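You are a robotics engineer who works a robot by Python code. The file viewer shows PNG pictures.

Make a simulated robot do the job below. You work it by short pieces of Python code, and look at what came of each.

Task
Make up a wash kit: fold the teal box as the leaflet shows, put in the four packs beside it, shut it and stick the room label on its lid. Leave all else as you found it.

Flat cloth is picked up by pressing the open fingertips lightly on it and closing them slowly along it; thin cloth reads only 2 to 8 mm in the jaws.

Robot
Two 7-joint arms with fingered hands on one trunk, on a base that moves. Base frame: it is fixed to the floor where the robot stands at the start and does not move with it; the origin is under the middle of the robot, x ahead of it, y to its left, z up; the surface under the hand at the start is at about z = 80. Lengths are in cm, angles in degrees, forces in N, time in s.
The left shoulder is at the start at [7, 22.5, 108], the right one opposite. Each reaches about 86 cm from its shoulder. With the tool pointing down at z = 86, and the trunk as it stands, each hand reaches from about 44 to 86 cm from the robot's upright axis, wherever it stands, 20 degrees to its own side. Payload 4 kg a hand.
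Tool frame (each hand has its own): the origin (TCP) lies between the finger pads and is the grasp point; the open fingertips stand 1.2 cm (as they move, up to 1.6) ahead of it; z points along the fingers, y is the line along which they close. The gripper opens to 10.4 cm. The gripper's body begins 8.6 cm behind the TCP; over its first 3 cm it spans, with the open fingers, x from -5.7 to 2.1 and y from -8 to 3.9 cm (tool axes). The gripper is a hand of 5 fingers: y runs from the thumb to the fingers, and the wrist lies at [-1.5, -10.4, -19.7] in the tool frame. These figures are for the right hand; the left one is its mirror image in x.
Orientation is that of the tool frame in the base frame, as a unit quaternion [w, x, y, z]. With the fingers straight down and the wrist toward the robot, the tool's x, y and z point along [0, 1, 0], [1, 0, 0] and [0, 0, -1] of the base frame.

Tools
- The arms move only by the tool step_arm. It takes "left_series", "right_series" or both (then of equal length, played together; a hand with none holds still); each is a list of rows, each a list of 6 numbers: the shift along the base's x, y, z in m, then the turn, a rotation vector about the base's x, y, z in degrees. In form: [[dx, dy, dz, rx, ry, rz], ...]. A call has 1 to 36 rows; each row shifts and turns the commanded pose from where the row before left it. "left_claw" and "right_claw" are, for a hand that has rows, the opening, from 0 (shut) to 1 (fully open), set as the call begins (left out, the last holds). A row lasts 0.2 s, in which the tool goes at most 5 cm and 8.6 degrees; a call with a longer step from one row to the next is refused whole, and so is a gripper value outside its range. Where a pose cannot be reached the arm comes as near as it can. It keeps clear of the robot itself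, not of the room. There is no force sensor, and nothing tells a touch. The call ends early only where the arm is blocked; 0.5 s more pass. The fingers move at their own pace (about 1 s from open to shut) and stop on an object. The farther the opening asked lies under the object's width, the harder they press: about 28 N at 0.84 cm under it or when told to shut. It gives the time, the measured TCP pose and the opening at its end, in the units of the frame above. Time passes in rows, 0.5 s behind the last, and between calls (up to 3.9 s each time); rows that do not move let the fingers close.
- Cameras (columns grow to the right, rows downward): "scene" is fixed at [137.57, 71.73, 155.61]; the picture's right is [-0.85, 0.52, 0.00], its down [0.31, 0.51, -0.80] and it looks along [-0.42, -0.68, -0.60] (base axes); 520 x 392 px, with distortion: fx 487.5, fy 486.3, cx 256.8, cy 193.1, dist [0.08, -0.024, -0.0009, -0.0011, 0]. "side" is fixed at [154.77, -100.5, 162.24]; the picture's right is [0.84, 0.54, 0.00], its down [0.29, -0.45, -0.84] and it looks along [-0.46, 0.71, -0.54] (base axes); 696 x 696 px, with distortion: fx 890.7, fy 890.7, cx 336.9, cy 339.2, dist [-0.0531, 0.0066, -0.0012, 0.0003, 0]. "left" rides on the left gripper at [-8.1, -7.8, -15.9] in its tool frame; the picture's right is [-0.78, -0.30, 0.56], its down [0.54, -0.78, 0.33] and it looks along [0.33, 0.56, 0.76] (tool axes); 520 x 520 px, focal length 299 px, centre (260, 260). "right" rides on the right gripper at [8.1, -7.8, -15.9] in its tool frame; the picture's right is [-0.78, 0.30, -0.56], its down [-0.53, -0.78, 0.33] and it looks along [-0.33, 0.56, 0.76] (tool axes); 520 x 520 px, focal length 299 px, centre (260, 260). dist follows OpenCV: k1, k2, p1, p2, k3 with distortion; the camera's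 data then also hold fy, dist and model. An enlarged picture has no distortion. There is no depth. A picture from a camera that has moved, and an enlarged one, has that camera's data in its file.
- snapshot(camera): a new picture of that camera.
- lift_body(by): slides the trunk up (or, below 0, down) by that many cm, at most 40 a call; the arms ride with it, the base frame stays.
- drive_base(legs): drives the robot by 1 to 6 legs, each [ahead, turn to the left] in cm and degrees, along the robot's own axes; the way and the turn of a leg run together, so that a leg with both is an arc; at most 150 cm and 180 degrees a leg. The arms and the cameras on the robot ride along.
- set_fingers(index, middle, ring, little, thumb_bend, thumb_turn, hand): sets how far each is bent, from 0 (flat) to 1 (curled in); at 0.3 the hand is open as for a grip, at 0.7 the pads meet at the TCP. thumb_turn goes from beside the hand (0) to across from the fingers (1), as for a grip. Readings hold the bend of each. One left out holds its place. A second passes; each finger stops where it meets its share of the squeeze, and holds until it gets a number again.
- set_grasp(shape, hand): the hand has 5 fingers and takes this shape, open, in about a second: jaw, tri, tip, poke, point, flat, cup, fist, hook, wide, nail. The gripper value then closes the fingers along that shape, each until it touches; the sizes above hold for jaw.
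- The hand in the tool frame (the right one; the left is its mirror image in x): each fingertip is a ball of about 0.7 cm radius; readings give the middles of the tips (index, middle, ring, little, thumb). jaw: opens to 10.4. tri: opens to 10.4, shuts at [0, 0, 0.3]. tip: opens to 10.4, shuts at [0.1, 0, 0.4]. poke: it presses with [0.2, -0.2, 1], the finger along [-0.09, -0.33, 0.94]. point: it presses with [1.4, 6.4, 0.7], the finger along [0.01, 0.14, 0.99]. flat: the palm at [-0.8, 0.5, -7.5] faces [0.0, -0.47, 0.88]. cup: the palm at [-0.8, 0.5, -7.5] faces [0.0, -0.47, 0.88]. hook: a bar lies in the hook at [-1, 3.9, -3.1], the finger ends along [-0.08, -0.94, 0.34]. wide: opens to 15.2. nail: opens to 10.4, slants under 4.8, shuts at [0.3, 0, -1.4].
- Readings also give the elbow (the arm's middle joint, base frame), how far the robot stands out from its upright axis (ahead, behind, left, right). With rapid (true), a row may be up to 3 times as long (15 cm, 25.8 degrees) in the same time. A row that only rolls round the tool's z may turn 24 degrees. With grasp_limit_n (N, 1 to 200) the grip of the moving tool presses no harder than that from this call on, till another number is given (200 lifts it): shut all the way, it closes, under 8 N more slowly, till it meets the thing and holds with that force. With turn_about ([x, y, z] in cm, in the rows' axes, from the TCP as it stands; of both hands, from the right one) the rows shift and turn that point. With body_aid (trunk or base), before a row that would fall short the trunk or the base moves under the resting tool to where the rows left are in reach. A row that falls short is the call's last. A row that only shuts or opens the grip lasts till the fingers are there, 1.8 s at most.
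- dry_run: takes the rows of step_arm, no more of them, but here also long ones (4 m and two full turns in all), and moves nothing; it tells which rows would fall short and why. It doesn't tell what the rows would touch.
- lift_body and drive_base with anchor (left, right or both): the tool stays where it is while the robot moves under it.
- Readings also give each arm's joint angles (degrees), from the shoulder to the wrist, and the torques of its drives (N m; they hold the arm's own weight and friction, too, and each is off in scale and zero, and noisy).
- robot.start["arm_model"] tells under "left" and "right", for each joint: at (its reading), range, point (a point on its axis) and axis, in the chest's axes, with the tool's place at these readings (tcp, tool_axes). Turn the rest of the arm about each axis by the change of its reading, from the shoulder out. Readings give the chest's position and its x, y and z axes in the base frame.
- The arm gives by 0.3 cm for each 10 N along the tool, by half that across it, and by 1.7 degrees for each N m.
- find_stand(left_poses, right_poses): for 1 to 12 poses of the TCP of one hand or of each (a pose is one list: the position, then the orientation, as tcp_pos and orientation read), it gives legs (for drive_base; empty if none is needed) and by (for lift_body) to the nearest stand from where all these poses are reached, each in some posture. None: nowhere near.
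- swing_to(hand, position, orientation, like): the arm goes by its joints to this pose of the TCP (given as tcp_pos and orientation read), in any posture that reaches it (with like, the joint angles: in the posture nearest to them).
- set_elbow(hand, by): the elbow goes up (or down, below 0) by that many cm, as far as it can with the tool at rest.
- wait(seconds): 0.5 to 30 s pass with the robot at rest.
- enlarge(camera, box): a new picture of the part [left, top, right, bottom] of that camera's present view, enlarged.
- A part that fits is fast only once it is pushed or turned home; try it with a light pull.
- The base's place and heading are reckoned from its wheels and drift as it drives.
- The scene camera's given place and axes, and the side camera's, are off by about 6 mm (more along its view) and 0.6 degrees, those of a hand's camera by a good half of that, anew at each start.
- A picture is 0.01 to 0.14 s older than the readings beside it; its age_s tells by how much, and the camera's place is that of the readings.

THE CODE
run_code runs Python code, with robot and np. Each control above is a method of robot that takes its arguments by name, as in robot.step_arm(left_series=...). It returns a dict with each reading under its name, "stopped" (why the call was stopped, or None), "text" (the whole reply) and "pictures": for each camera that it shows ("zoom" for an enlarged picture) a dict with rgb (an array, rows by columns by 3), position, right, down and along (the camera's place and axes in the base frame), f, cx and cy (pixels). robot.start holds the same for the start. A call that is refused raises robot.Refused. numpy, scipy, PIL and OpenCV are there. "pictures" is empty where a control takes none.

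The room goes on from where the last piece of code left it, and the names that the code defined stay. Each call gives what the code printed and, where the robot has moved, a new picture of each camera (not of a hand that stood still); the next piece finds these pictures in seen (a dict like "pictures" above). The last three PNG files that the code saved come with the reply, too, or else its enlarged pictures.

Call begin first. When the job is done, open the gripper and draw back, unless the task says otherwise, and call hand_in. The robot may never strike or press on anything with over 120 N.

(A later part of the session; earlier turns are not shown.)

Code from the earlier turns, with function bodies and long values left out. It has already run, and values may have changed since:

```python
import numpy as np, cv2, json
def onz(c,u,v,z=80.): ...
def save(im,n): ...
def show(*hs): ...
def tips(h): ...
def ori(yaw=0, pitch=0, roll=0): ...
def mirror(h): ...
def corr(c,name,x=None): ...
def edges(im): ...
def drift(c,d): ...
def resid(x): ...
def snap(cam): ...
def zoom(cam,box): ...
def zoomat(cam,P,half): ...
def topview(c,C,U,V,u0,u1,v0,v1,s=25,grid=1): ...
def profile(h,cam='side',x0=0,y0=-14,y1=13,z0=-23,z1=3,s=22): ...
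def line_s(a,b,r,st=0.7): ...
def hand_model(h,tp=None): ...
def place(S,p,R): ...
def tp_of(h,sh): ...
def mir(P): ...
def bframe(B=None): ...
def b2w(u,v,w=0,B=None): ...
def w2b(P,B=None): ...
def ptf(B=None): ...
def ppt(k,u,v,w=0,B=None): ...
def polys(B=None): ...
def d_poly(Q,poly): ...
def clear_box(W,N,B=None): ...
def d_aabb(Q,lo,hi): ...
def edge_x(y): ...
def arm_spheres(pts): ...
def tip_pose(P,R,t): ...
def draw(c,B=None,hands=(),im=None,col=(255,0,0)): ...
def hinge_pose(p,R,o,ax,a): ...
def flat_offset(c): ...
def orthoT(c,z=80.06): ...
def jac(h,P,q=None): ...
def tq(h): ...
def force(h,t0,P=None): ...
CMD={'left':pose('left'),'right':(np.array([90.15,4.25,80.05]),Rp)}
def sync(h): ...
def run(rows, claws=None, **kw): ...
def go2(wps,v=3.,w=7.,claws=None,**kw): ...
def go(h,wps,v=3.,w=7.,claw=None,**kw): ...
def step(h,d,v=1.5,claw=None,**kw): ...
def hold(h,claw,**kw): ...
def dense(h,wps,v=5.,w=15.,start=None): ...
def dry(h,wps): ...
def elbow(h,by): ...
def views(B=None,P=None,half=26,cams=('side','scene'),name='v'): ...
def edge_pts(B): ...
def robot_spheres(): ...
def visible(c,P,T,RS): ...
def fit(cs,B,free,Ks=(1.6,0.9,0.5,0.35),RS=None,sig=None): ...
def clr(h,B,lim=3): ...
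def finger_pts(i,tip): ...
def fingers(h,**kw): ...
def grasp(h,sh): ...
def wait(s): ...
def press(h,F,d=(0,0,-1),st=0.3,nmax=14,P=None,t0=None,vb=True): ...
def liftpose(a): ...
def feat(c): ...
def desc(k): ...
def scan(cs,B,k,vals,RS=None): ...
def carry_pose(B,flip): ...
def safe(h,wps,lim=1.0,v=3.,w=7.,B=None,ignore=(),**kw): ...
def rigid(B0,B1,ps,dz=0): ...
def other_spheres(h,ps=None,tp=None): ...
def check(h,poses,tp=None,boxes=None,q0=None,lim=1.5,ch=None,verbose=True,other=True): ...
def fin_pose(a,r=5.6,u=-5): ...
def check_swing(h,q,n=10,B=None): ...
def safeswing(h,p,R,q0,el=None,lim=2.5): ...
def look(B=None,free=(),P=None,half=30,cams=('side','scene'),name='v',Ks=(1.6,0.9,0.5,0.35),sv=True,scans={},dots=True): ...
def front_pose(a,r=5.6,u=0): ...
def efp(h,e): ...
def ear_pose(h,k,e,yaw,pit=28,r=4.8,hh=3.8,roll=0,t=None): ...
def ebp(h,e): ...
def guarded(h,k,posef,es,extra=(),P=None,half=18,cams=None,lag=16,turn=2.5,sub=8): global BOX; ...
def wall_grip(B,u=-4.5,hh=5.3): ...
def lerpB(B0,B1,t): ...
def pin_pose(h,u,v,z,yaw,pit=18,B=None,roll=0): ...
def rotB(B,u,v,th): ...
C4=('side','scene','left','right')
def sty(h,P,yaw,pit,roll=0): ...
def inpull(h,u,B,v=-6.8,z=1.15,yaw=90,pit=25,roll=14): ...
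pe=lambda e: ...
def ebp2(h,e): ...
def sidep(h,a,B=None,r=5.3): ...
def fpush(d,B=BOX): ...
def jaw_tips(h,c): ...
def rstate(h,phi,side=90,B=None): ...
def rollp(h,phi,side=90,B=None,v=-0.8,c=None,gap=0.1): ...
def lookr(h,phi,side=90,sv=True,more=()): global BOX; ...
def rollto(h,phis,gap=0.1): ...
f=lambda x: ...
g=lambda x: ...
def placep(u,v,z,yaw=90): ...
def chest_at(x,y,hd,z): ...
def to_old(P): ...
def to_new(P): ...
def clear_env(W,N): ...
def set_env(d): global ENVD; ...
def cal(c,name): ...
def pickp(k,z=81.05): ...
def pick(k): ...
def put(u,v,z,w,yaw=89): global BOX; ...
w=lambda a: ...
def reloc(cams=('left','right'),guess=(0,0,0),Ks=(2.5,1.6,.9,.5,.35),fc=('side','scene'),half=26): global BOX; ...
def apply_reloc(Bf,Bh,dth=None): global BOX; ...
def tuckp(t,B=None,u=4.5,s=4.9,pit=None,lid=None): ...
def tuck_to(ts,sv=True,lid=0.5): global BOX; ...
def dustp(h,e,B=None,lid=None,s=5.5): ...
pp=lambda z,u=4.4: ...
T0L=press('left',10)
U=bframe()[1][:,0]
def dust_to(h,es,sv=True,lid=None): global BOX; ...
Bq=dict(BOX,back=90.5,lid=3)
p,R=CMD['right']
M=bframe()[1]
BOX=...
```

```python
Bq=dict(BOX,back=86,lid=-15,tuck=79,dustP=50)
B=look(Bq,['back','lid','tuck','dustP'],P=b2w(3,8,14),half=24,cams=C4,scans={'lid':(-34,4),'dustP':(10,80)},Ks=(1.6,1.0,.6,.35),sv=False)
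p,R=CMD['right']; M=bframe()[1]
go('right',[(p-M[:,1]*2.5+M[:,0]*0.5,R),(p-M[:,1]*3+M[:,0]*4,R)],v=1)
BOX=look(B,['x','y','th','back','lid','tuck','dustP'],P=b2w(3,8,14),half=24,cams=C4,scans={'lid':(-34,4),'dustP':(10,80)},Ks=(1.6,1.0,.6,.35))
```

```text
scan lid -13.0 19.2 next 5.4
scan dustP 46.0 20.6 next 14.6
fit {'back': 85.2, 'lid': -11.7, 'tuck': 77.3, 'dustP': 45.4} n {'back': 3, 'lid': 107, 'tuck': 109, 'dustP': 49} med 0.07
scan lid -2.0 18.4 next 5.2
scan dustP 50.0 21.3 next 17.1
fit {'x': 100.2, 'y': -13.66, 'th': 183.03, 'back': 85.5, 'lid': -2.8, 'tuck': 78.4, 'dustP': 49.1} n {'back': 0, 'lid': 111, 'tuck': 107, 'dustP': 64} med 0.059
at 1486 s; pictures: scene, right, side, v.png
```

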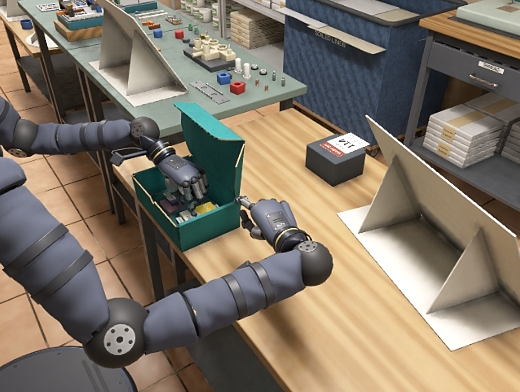

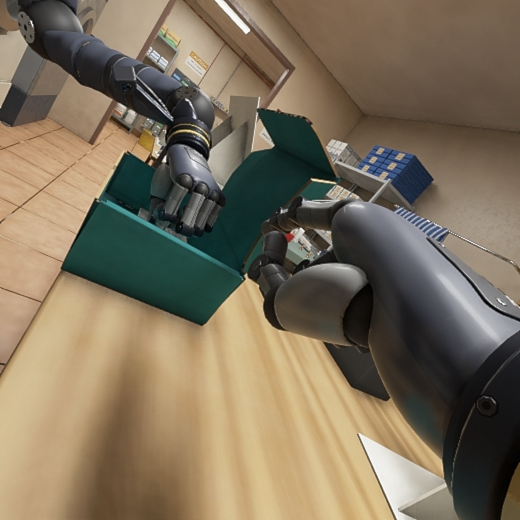

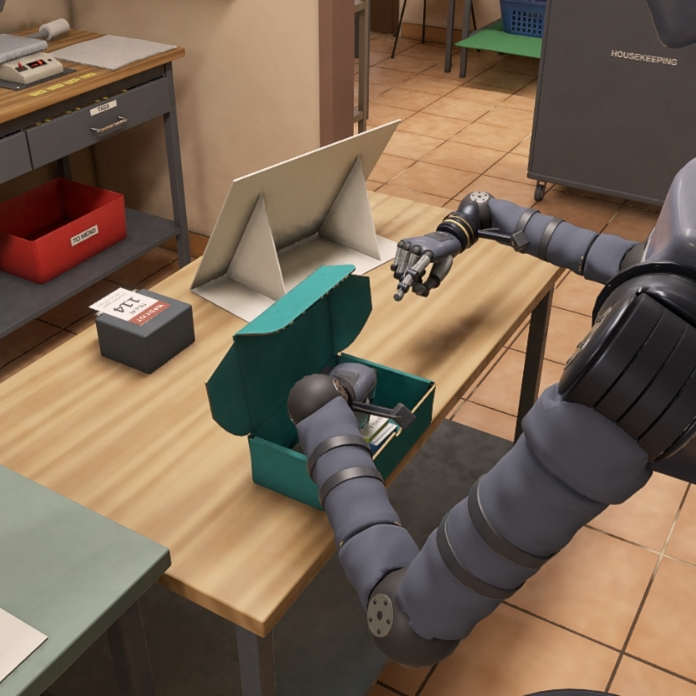

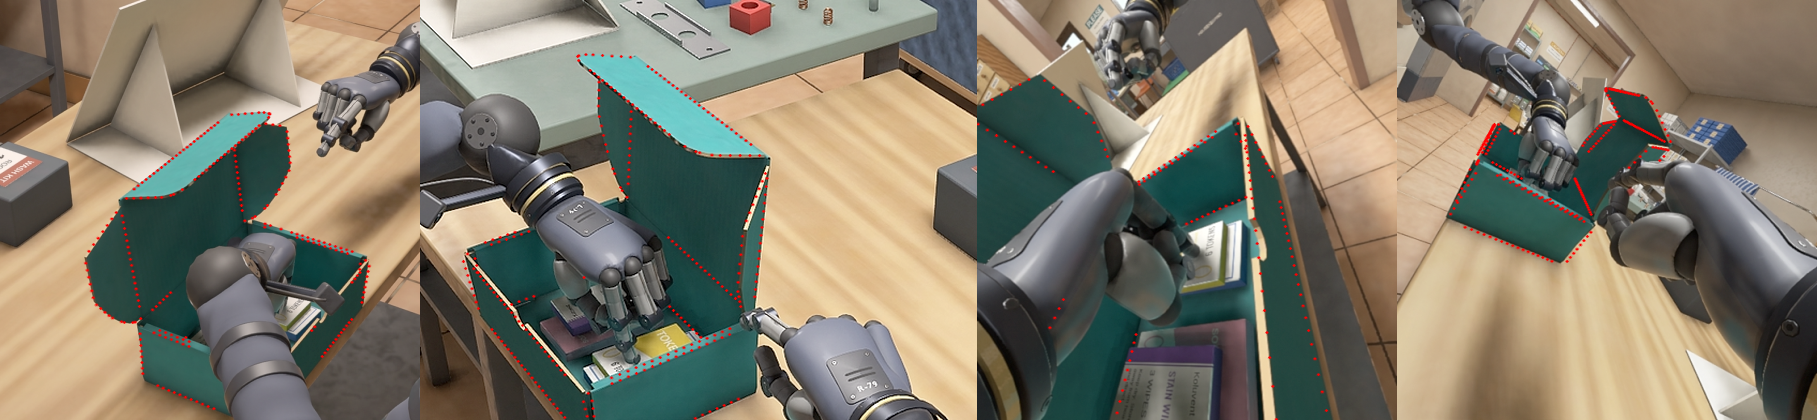

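```python
def dustp(h,e,B=None,lid=None,s=3.7,lv=21.2):
    m=mirror(h); k='dustM' if h=='left' else 'dustP'; B=dict(B or BOX,**{k:e}); I=lambda xs,ys: float(np.interp(e,xs,ys))
    if lid is not None: B['lid']=lid
    return sty(h,ppt(k,-m*(11+s),lv,-0.85,B),-m*I([0,50,115],[80,78,72])+B['th']-180,I([0,60],[42,38]))
def dlook(h,e,sv=True):
    global BOX
    k='dustM' if h=='left' else 'dustP'
    BOX=look(dict(BOX,**{k:e}),['x','y','th','back','lid','tuck',k],P=b2w(-mirror(h)*7,5,14),half=20,cams=C4,scans={'lid':(-24,20),k:(e-30,e+20)},Ks=(1.2,.7,.35),sv=sv)
    R,t=ptf(BOX)[k]; q=R.T@(tips(h)[0]-t); print('   tip on flap: s %.1f v %.1f w %.1f'%(abs(q[0])-11,q[1],q[2]),'lid total %.1f'%(BOX['back']-90+BOX['lid']))
p,R=dustp('right',25); M=bframe()[1]
safe('right',[(p+M[:,0]*5+M[:,1]*0.5,R),(p,R)],lim=0.6,v=2)
B0=dict(BOX); B1=dict(BOX,back=90,lid=0)
go('right',[dustp('right',e,lerpB(B0,B0,0)|{'back':B0['back']+(90-B0['back'])*t,'lid':B0['lid']*(1-t)}) for e,t in ((45,0),(60,.4),(75,.8),(88,1))],v=0.7,w=4)
dlook('right',86)
```

```text
scan lid 3.0 17.7 next 4.0
scan dustP 90.0 17.1 next 8.7
fit {'x': 100.2, 'y': -13.68, 'th': 182.95, 'back': 86.0, 'lid': 2.2, 'tuck': 78.1, 'dustP': 89.1} n {'back': 0, 'lid': 104, 'tuck': 104, 'dustP': 67} med 0.059
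   tip on flap: s 4.4 v 20.9 w -0.9 lid total -1.9
at 1490 s; pictures: scene, right, side, v.png
```

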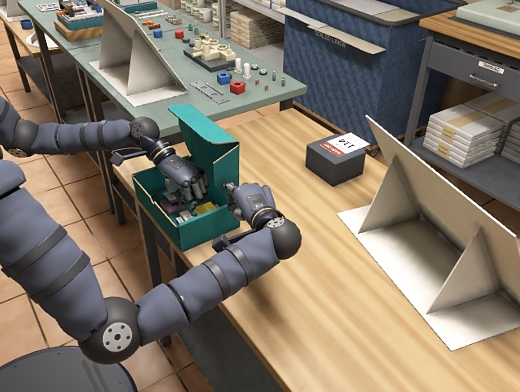

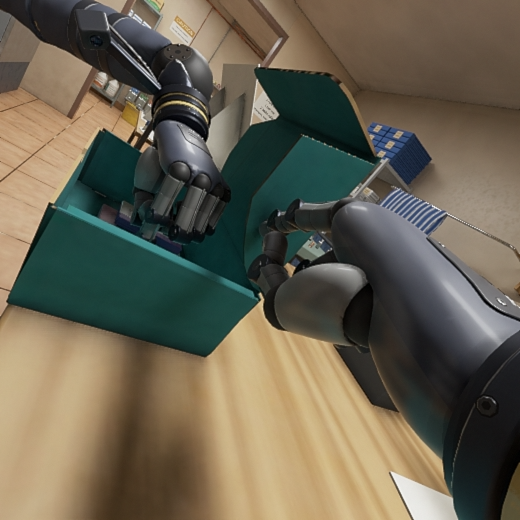

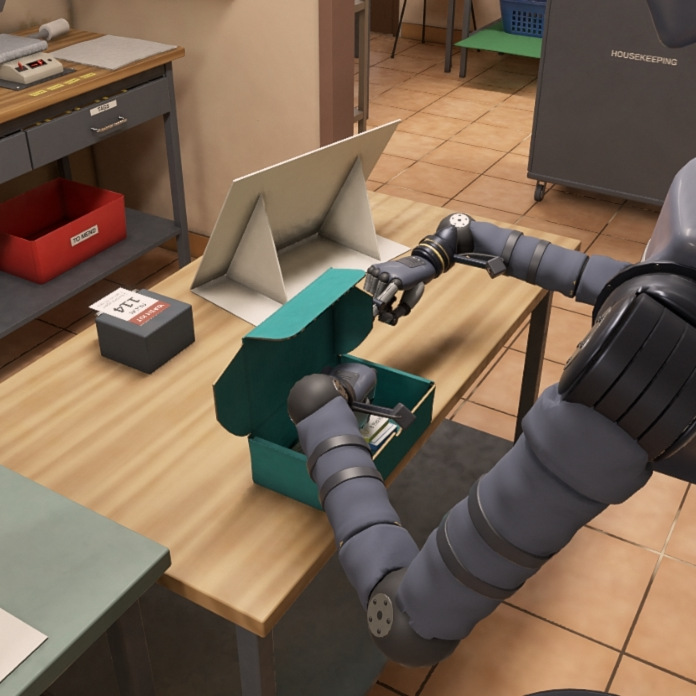

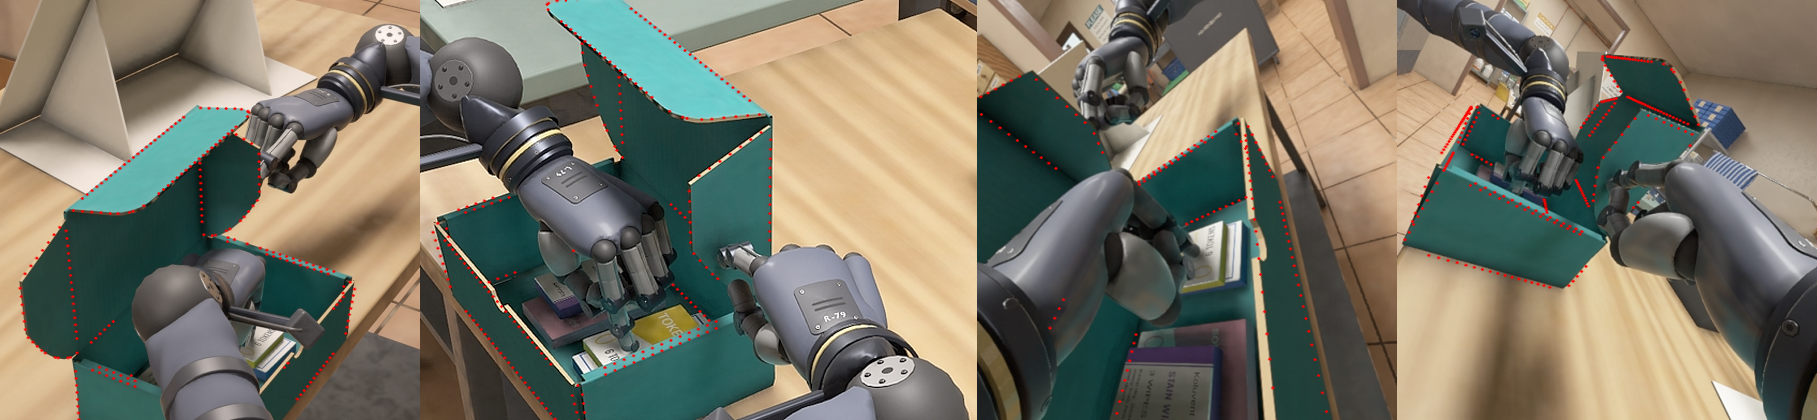

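```python
B1=dict(BOX)
go('right',[dustp('right',e,B1,s=4.1) for e in (96,104,112)],v=0.6,w=4)
dlook('right',110,sv=False)
wait(6); dlook('right',BOX['dustP'])
```

```text
scan lid 0.0 17.2 next 5.3
scan dustP 112.0 14.3 next 7.2
fit {'x': 100.2, 'y': -13.71, 'th': 182.9, 'back': 86.0, 'lid': -0.4, 'tuck': 78.9, 'dustP': 112.8} n {'back': 0, 'lid': 101, 'tuck': 103, 'dustP': 62} med 0.057
   tip on flap: s 4.4 v 21.0 w -1.0 lid total -4.4
scan lid -2.0 17.2 next 5.2
scan dustP 110.76689828324363 14.9 next 7.3
fit {'x': 100.21, 'y': -13.73, 'th': 182.99, 'back': 85.7, 'lid': -1.7, 'tuck': 78.9, 'dustP': 111.2} n {'back': 0, 'lid': 93, 'tuck': 102, 'dustP': 62} med 0.061
   tip on flap: s 4.6 v 20.9 w -1.0 lid total -6.0
at 1497 s; pictures: scene, right, side, v.png
```

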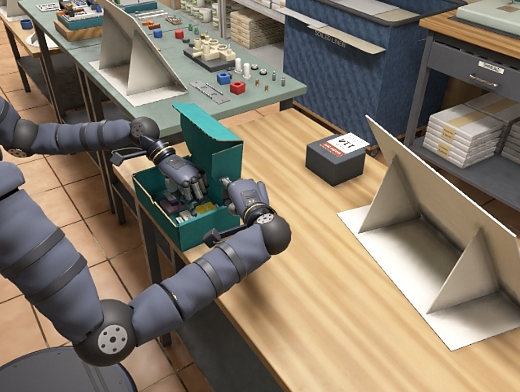

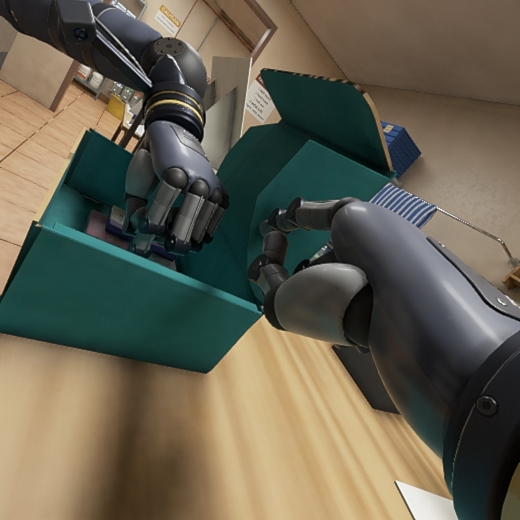

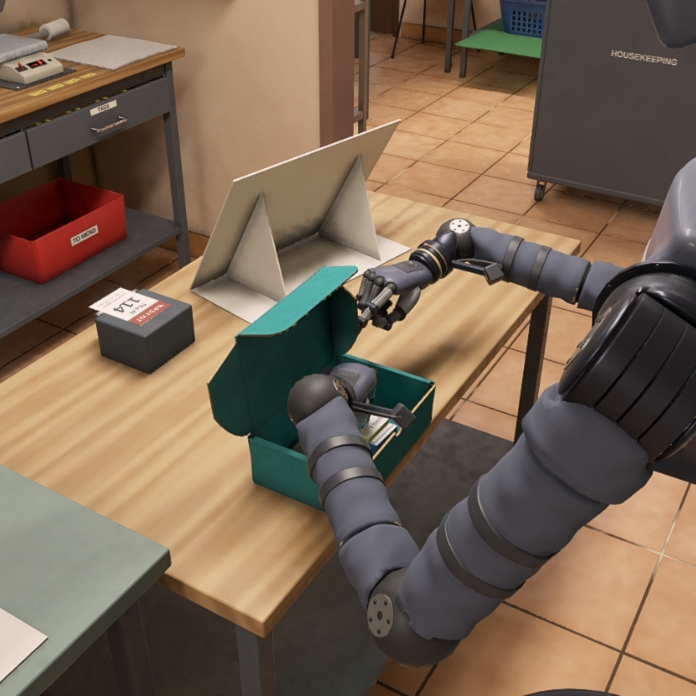

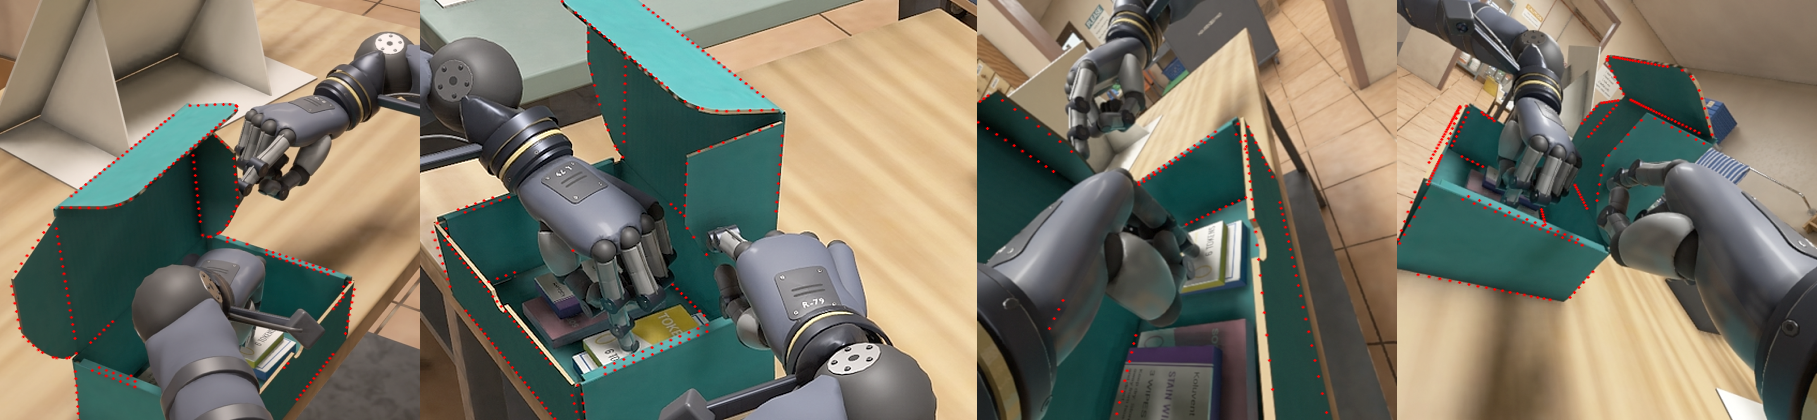

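```python
M=bframe()[1]
step('right',-M[:,0]*0.25+M[:,1]*0.1,v=0.5)
wait(12); dlook('right',BOX['dustP'],sv=False)
step('right',M[:,0]*4,v=0.7)
dlook('right',88)
```

```text
scan lid -3.0 16.7 next 5.6
scan dustP 115.24292345267877 12.3 next 5.6
fit {'x': 100.21, 'y': -13.71, 'th': 183.06, 'back': 85.8, 'lid': -2.9, 'tuck': 78.1, 'dustP': 117.1} n {'back': 0, 'lid': 102, 'tuck': 102, 'dustP': 55} med 0.066
   tip on flap: s 4.6 v 20.8 w -1.1 lid total -7.1
scan lid -3.0 18.2 next 5.4
scan dustP 90.0 18.2 next 9.4
fit {'x': 100.22, 'y': -13.69, 'th': 182.99, 'back': 85.9, 'lid': -3.1, 'tuck': 78.7, 'dustP': 90.0} n {'back': 0, 'lid': 110, 'tuck': 102, 'dustP': 74} med 0.062
   tip on flap: s 4.6 v 20.6 w -3.1 lid total -7.3
at 1512 s; pictures: scene, right, side, v.png
```

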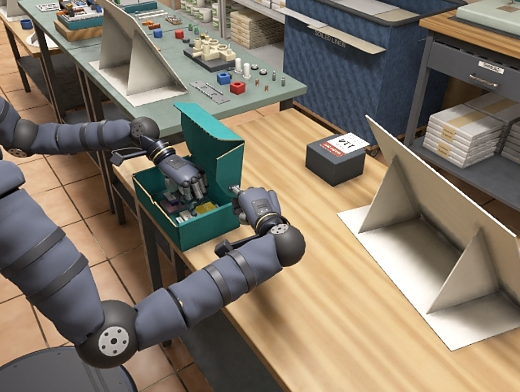

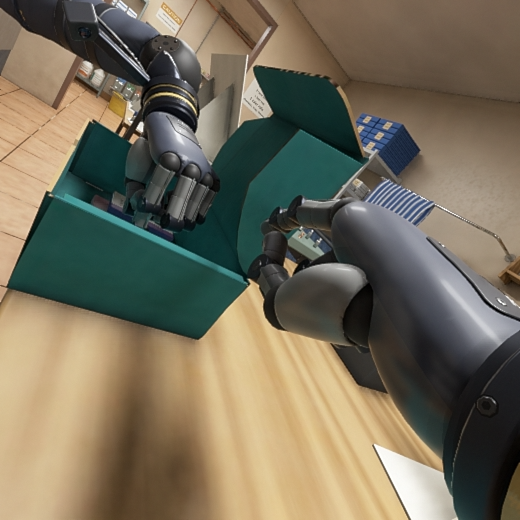

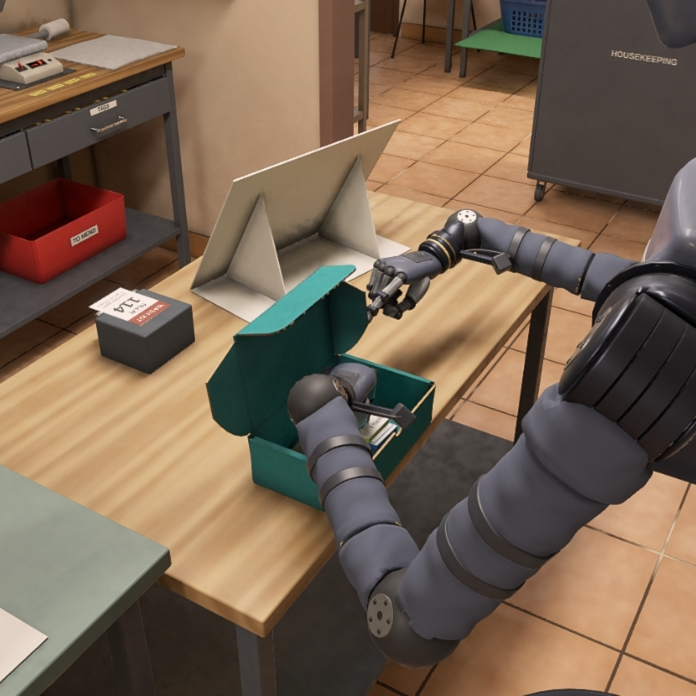

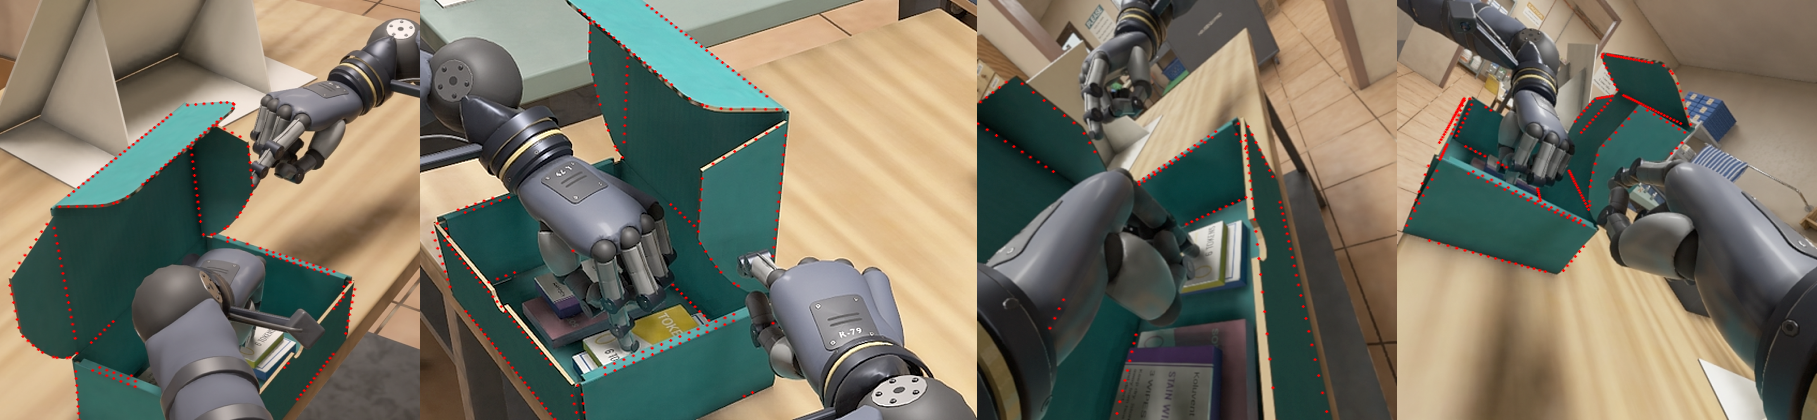

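```python
Bs=[dict(BOX,dustM=118),dict(BOX,back=92,lid=11,dustM=50)]
for u,v in ((4.4,-1),(3.6,-1.5),(-4.6,-1)):
  for yaw in (35,50,62):
    for pit in (14,20):
        ps=[pin_pose('right',u,v,83.1,yaw,pit),pin_pose('right',u,v,85,yaw,pit)]
        res=check('right',ps+ps[:1],tp=tp_of('right','poke'),boxes=[Bs[0],Bs[0],Bs[1]],other=None,verbose=False,q0=[10,20,-40,95,30,-55,-10])
        print(u,v,yaw,pit,[{k:x for k,x in c.items() if x[0]<1.8 and k not in('table','base')} for q,e,c in res])
```

```text
4.4 -1 35 14 [{'front': (-0.15, 'thumb0')}, {'front': (1.24, 'thumb0'), 'dustP': (1.5, 'palm')}, {'front': (-0.15, 'thumb0'), 'dustP': (0.09, 'palm')}]
4.4 -1 35 20 [{'front': (-0.69, 'thumb0')}, {'front': (0.44, 'thumb0'), 'dustP': (1.67, 'palm')}, {'front': (-0.69, 'thumb0'), 'dustP': (0.09, 'palm')}]
4.4 -1 50 14 [{'front': (0.55, 'thumb0'), 'dustP': (1.66, 'palm')}, {'front': (1.65, 'thumb0'), 'dustP': (1.36, 'palm')}, {'front': (0.55, 'thumb0'), 'dustP': (-0.81, 'palm')}]
4.4 -1 50 20 [{'front': (0.13, 'thumb0'), 'dustP': (1.75, 'palm'), 'topP': (1.69, 'thumb0'), 'inP': (1.68, 'thumb0')}, {'front': (0.91, 'thumb0'), 'dustP': (1.22, 'palm')}, {'front': (0.13, 'thumb0'), 'dustP': (-0.86, 'palm'), 'topP': (1.69, 'thumb0'), 'inP': (1.68, 'thumb0')}]
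4.4 -1 62 14 [{'front': (1.4, 'thumb0'), 'efP': (1.31, 'thumb0'), 'dustP': (1.07, 'palm'), 'sideP': (1.64, 'thumb0'), 'topP': (1.0, 'thumb0'), 'inP': (1.0, 'thumb0')}, {'dustP': (0.89, 'palm')}, {'front': (1.4, 'thumb0'), 'efP': (1.31, 'thumb0'), 'dustP': (-1.49, 'palm'), 'sideP': (1.64, 'thumb0'), 'topP': (1.0, 'thumb0'), 'inP': (1.0, 'thumb0')}]
4.4 -1 62 20 [{'front': (1.08, 'thumb0'), 'efP': (0.82, 'thumb0'), 'dustP': (1.19, 'palm'), 'sideP': (1.2, 'thumb0'), 'topP': (0.57, 'thumb0'), 'inP': (0.55, 'thumb0')}, {'front': (1.64, 'thumb0'), 'efP': (1.51, 'thumb0'), 'dustP': (0.71, 'palm'), 'sideP': (1.67, 'thumb0'), 'topP': (1.14, 'thumb0'), 'inP': (1.14, 'thumb0')}, {'front': (1.08, 'thumb0'), 'efP': (0.82, 'thumb0'), 'dustP': (-1.33, 'palm'), 'sideP': (1.2, 'thumb0'), 'topP': (0.57, 'thumb0'), 'inP': (0.55, 'thumb0')}]
3.6 -1.5 35 14 [{'front': (-0.59, 'thumb0')}, {'front': (1.05, 'thumb0')}, {'front': (-0.59, 'thumb0'), 'dustP': (1.03, 'palm')}]
3.6 -1.5 35 20 [{'front': (-1.19, 'thumb0')}, {'front': (0.28, 'thumb0')}, {'front': (-1.19, 'thumb0'), 'dustP': (0.99, 'palm')}]
3.6 -1.5 50 14 [{'front': (0.08, 'thumb0')}, {'front': (1.36, 'thumb0')}, {'front': (0.08, 'thumb0'), 'dustP': (0.09, 'palm')}]
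3.6 -1.5 50 20 [{'front': (-0.37, 'thumb0')}, {'front': (0.6, 'thumb0')}, {'front': (-0.37, 'thumb0'), 'dustP': (0.07, 'palm')}]
3.6 -1.5 62 14 [{'front': (0.91, 'thumb0'), 'topP': (1.79, 'thumb0'), 'inP': (1.79, 'thumb0')}, {}, {'front': (0.91, 'thumb0'), 'dustP': (-0.99, 'palm'), 'topP': (1.79, 'thumb0'), 'inP': (1.79, 'thumb0')}]
3.6 -1.5 62 20 [{'front': (0.58, 'thumb0'), 'efP': (1.62, 'thumb0'), 'topP': (1.37, 'thumb0'), 'inP': (1.35, 'thumb0')}, {'front': (1.24, 'thumb0'), 'dustP': (1.62, 'palm')}, {'front': (0.58, 'thumb0'), 'efP': (1.62, 'thumb0'), 'dustP': (-0.84, 'palm'), 'topP': (1.37, 'thumb0'), 'inP': (1.35, 'thumb0')}]
-4.6 -1 35 14 [{'front': (-0.15, 'thumb0')}, {'front': (1.24, 'thumb0')}, {'front': (-0.15, 'thumb0')}]
-4.6 -1 35 20 [{'front': (-0.69, 'thumb0')}, {'front': (0.44, 'thumb0')}, {'front': (-0.69, 'thumb0')}]
-4.6 -1 50 14 [{'front': (0.55, 'thumb0')}, {'front': (1.65, 'thumb0')}, {'front': (0.55, 'thumb0')}]
-4.6 -1 50 20 [{'front': (0.13, 'thumb0')}, {'front': (0.91, 'thumb0')}, {'front': (0.13, 'thumb0')}]
-4.6 -1 62 14 [{'front': (1.4, 'thumb0')}, {}, {'front': (1.4, 'thumb0'), 'tuck': (0.03, 'arm'), 'dustP': (1.43, 'cuff')}]
-4.6 -1 62 20 [{'front': (1.08, 'thumb0')}, {'front': (1.64, 'thumb0')}, {'front': (1.08, 'thumb0'), 'dustP': (1.43, 'cuff')}]
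at 1512 s; pictures: none, as the robot has not moved
```

```python
step('left',[0,0,1.6],v=1)
safe('left',[pin_pose('left',2,-2,87,-73,21),pin_pose('left',0,-3.5,91,-70,21),pin_pose('left',-12,-5,93,-70,25),(np.array([101,-42,93.]),ori(-70,32))],lim=0.7)
grasp('left','point'); show('left')
p,R=CMD['right']; M=bframe()[1]
safe('right',[(p+M[:,0]*3-M[:,1]*3,R),(np.array([105,8,94.]),ori(65,25))],lim=0.7)
grasp('right','poke'); wait(0.6); show('right')
pq=lambda z,u=-4.3,v=-0.3: pin_pose('right',u,v,z,58,17)
safe('right',[pq(92,6,-5),pq(91,-2,-3.5),pq(86,-4.3,-1),pq(84.3)],lim=0.7)
go('right',[pq(83.6)],v=1)
T0R=press('right',10)
BOX=look(BOX,['x','y','th','back','lid','tuck','dustP','dustM'],P=b2w(0,5,12),half=24,cams=C4,Ks=(.9,.5,.35)); show()
```

```text
left [100.94 -41.82  92.79] z [-0.19  0.5  -0.85] y [-0.29  0.79  0.53] w 0.0 J [11.2, 46.3, -6.4, 93.0, 111.8, -71.1, -72.7] el [137.08, -61.2, 100.58]
right [105.08   7.99  93.81] z [-0.18 -0.38 -0.91] y [-0.38 -0.82  0.42] w 0.0 J [-9.3, 49.1, 7.2, 116.8, 98.4, -61.0, -53.7] el [140.68, 33.04, 101.28]
0 tip [100.97 -18.02  83.06] F [-1.3 -2.1  0.2]
1 tip [101.08 -18.06  83.13] F [-0.7 -1.7  4.5]
2 tip [100.86 -18.01  83.04] F [-0.2 -1.6 10.4]
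fit {'x': 100.21, 'y': -13.61, 'th': 183.0, 'back': 85.3, 'lid': -2.5, 'tuck': 79.4, 'dustP': 91.5, 'dustM': 2.0} n {'back': 10, 'lid': 113, 'tuck': 109, 'dustP': 57, 'dustM': 65} med 0.049
left [101.14 -41.81  92.83] z [-0.19  0.5  -0.85] y [-0.29  0.8   0.53] w 9.62 J [11.2, 46.3, -6.4, 92.8, 111.7, -71.1, -72.9] el [137.07, -60.9, 100.76]
right [100.67 -17.87  83.4 ] z [-0.16 -0.26 -0.95] y [-0.5  -0.81  0.3 ] w 0.0 J [14.4, 18.7, -36.8, 105.9, 38.9, -52.5, -17.7] el [130.42, 16.5, 92.53]
at 1528 s; pictures: scene, right, left, side, v.png
```

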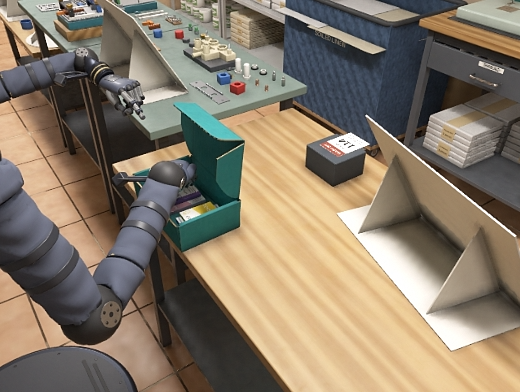

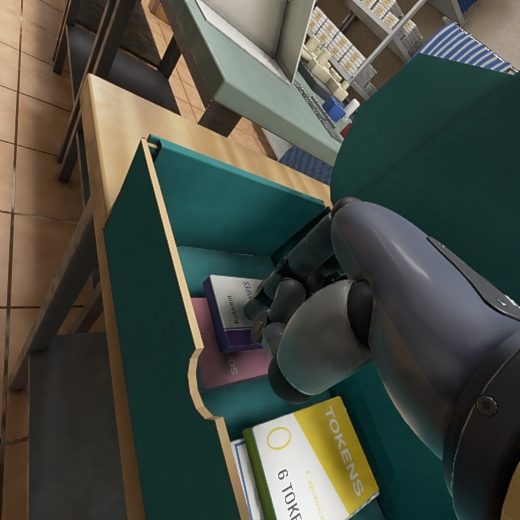

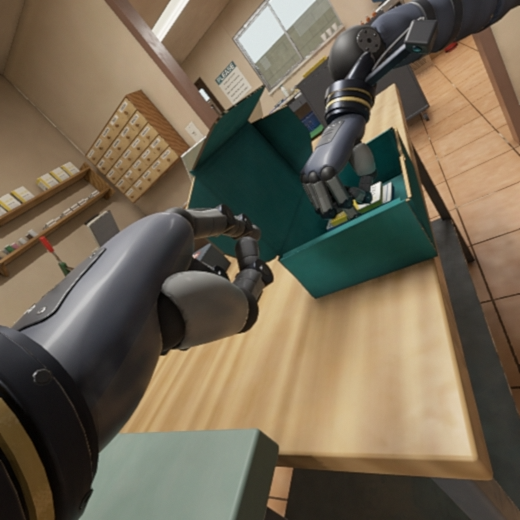

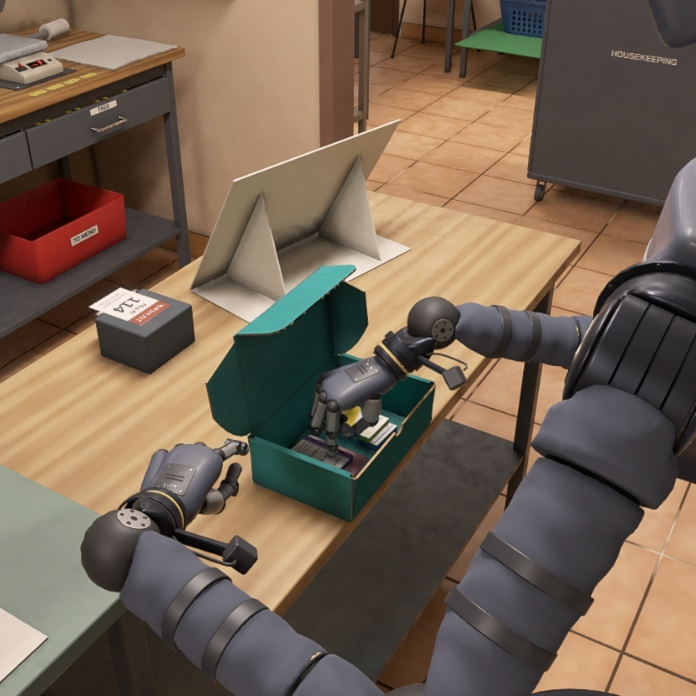

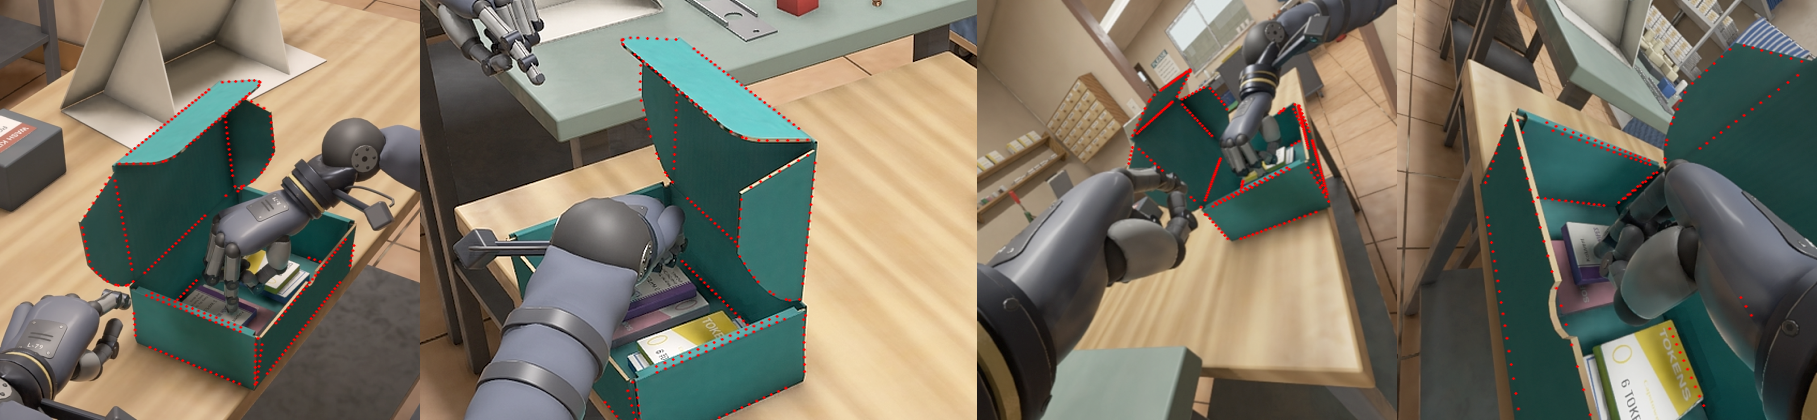

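```python
M=bframe()[1]
p,R=dustp('left',-18,s=5.3,lv=23)
wl=[(p-M[:,0]*3.2-M[:,1]*5,R),(p-M[:,0]*3.2,R),(p,R)]
res=check('left',wl+[dustp('left',10,s=5.3,lv=23)],lim=3)
```

```text
0 [ 94.2 -37.8  90.7] ik 0.0 [ 28  32 -13  67 113 -82 -86] el [128. -55.  99.] {'gleaf': (-1.17, 'arm'), 'dustM': (1.86, 'index3')}
1 [ 89.2 -38.   90.7] ik 0.0 [ 40  28 -16  49 111 -86 -92] el [123. -53. 102.] {'gleaf': (-1.85, 'arm'), 'dustM': (2.18, 'index3')}
2 [ 89.  -34.8  90.7] ik 0.0 [ 38  26 -17  54 110 -82 -89] el [123. -52. 101.] {'gleaf': (1.35, 'arm'), 'dustM': (1.54, 'index2')}
3 [ 91.6 -35.4  91.1] ik 0.0 [ 33  29 -16  64 110 -80 -85] el [126. -53.  99.] {'gleaf': (0.95, 'arm'), 'dustM': (-0.78, 'index3')}
at 1528 s; pictures: none, as the robot has not moved
```

```python
c=snap('scene'); r=snap('right'); s=snap('side')
im=cv2.resize(c['rgb'][:140,20:260],None,fx=4,fy=4,interpolation=cv2.INTER_CUBIC)
im2=cv2.resize(r['rgb'][:140,140:400],None,fx=4,fy=4,interpolation=cv2.INTER_CUBIC)
save(np.hstack([im,im2]),'z')
print(onz(s,48,637,85.3))
for uv in ((138,107),(189,90),(100,75)): print(uv,onz(c,*uv,85.3))
```

```text
[ 93.8  -62.34  85.3 ]
(138, 107) [ 92.91 -62.91  85.3 ]
(189, 90) [ 73.86 -66.    85.3 ]
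(100, 75) [ 95.24 -92.69  85.3 ]
at 1528 s; pictures: z.png
```

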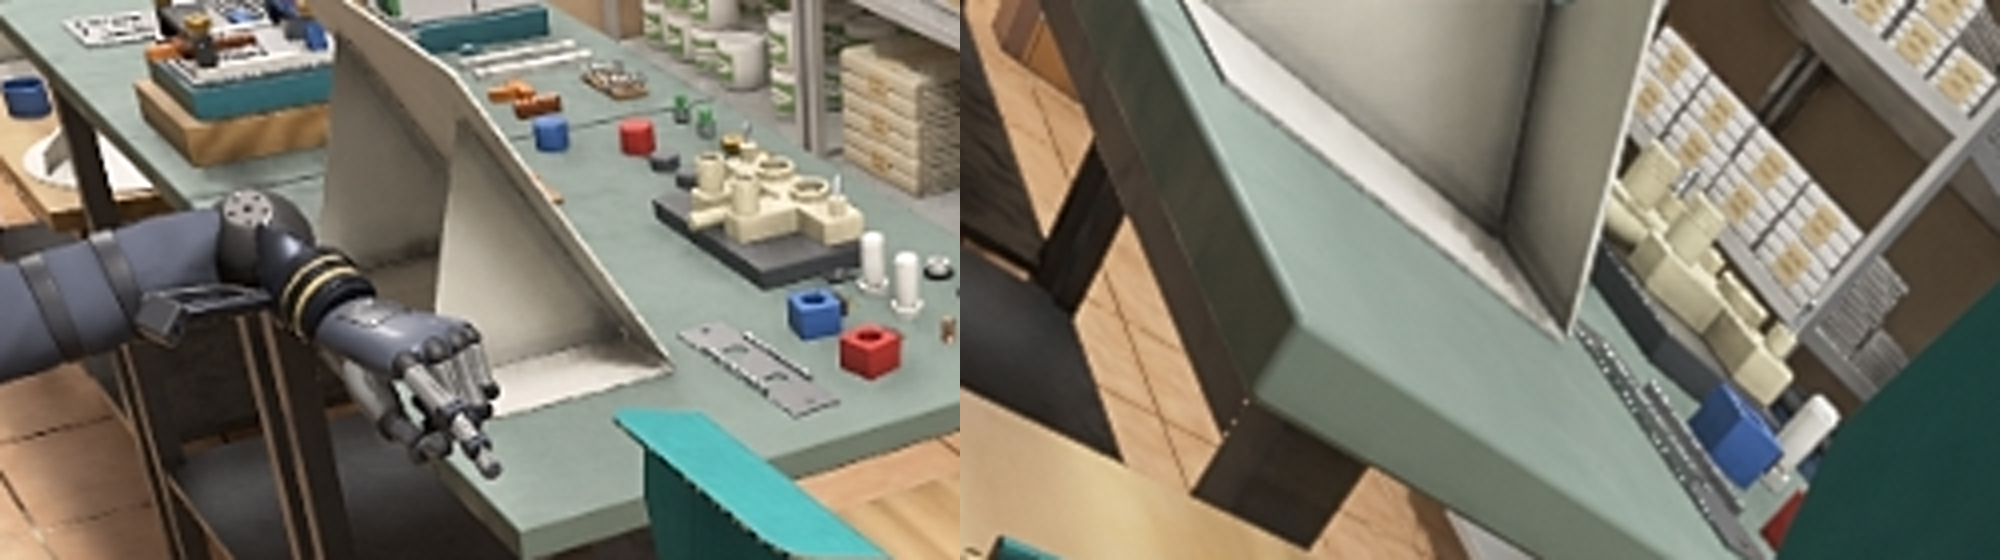

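```python
safe('left',wl,lim=0.7,ignore=('gleaf',),v=2.5); show('left')
for es in ([-3,10,22],[22,36],[40,52],[58,66]):
    go('left',[dustp('left',e,s=np.interp(e,[20,60],[5.3,4.8]),lv=23) for e in es],v=0.8,w=4)
    dlook('left',es[-1]-6,sv=es[-1]==66)
print(force('right',T0R),tips('right')[0])
```

```text
BAD (3, [91.7, -37.9, 90.7], 0.0, {'dustM': (0.56, 'index3')})
Traceback (most recent call last):
  File "code186", line 2, in <module>
    safe('left',wl,lim=0.7,ignore=('gleaf',),v=2.5); show('left')
    ~~~~^^^^^^^^^^^^^^^^^^^^^^^^^^^^^^^^^^^^^^^^^^^
  File "code50", line 10, in safe
    raise Short('unsafe path')
Short: unsafe path
at 1528 s; pictures: none, as the robot has not moved
```

```python
wl=[(p-M[:,0]*4.2-M[:,1]*5,R),(p-M[:,0]*4.2,R),(p,R)]
safe('left',wl,lim=0.7,ignore=('gleaf',),v=2.5); show('left')
for es in ([-3,10,22],[22,36],[40,52],[58,66]):
    go('left',[dustp('left',e,s=np.interp(e,[20,60],[5.3,4.8]),lv=23) for e in es],v=0.8,w=4)
    dlook('left',es[-1]-6,sv=es[-1]==66)
print(force('right',T0R),tips('right')[0])
```

```text
left [ 89.13 -34.78  90.52] z [-0.15  0.66 -0.74] y [-0.16  0.72  0.67] w 9.62 J [38.3, 25.5, -16.9, 53.6, 109.5, -82.2, -89.9] el [123.07, -51.57, 100.56]
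scan lid 5.0 17.2 next 4.6
scan dustM 14.0 19.3 next 7.0
fit {'x': 100.22, 'y': -13.6, 'th': 183.08, 'back': 86.7, 'lid': 3.6, 'tuck': 79.5, 'dustM': 10.8} n {'back': 13, 'lid': 113, 'tuck': 92, 'dustM': 75} med 0.048
   tip on flap: s 5.2 v 23.0 w -1.0 lid total 0.3
scan lid 14.0 12.6 next 4.1
scan dustM 20.0 16.8 next 6.3
fit {'x': 100.19, 'y': -13.62, 'th': 182.87, 'back': 91.9, 'lid': 7.0, 'tuck': 80.1, 'dustM': 16.9} n {'back': 0, 'lid': 102, 'tuck': 92, 'dustM': 74} med 0.055
   tip on flap: s 4.7 v 23.1 w -0.8 lid total 8.9
scan lid 15.0 17.4 next 3.9
scan dustM 42.0 19.9 next 11.3
fit {'x': 100.2, 'y': -13.57, 'th': 182.95, 'back': 93.3, 'lid': 13.5, 'tuck': 80.9, 'dustM': 40.7} n {'back': 0, 'lid': 128, 'tuck': 83, 'dustM': 59} med 0.067
   tip on flap: s 4.5 v 23.1 w -1.2 lid total 16.8
scan lid 10.0 17.0 next 4.9
scan dustM 76.0 20.2 next 12.4
fit {'x': 100.21, 'y': -13.59, 'th': 183.05, 'back': 92.7, 'lid': 10.6, 'tuck': 80.1, 'dustM': 76.2} n {'back': 0, 'lid': 130, 'tuck': 105, 'dustM': 65} med 0.053
   tip on flap: s 5.3 v 22.8 w -1.2 lid total 13.3
[ 1.18 -0.38 10.5 ] [100.92 -18.12  83.32]
at 1536 s; pictures: scene, left, side, v.png
```

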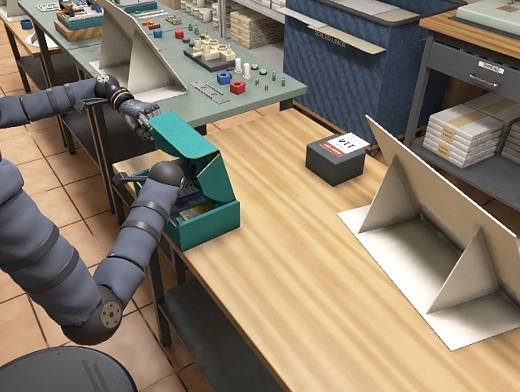

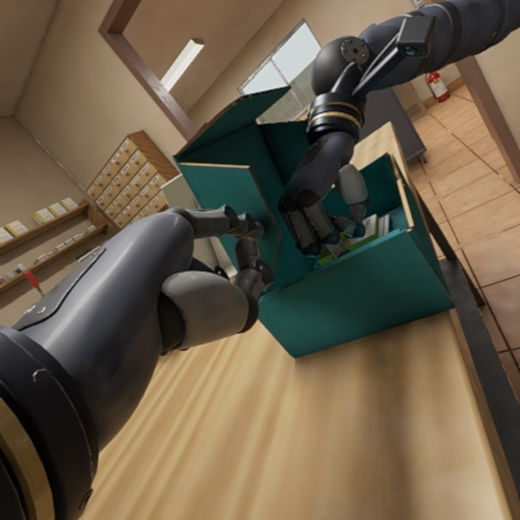

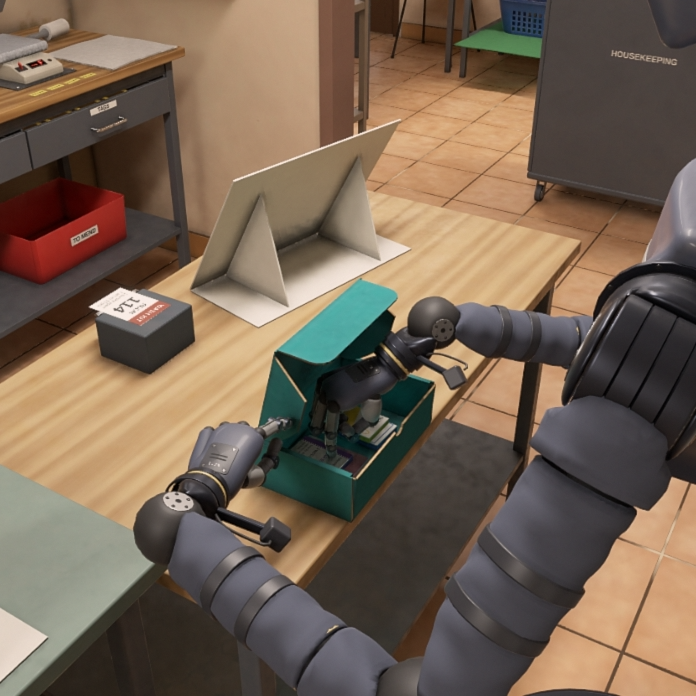

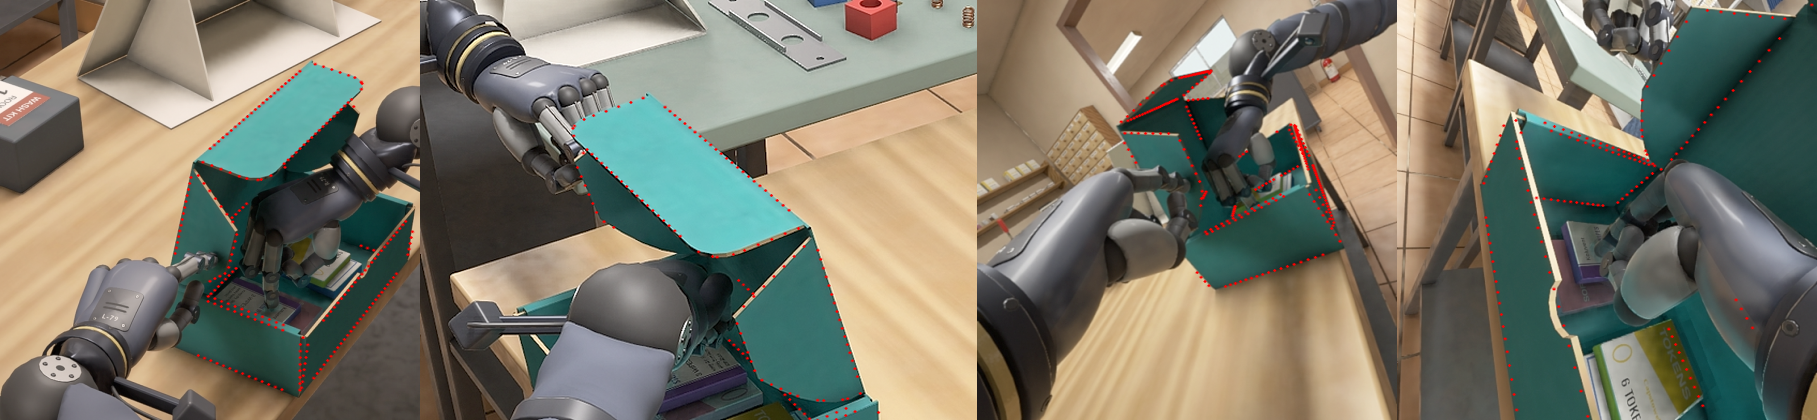

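```python
M=bframe()[1]; p,R=CMD['left']
go('left',[(p-M[:,0]*1.5+M[:,1]*1.5,R),(p-M[:,0]*4+M[:,1]*3.2,R),(p-M[:,0]*7+M[:,1]*3.5,R)],v=0.8)
BOX.update(back=90,lid=0); dlook('left',46)
```

```text
scan lid 6.0 17.9 next 4.4
scan dustM 44.0 18.4 next 9.6
fit {'x': 100.2, 'y': -13.61, 'th': 183.03, 'back': 91.8, 'lid': 3.5, 'tuck': 79.2, 'dustM': 45.6} n {'back': 0, 'lid': 156, 'tuck': 92, 'dustM': 81} med 0.056
   tip on flap: s 8.6 v 21.7 w -5.4 lid total 5.4
at 1539 s; pictures: scene, left, side, v.png
```

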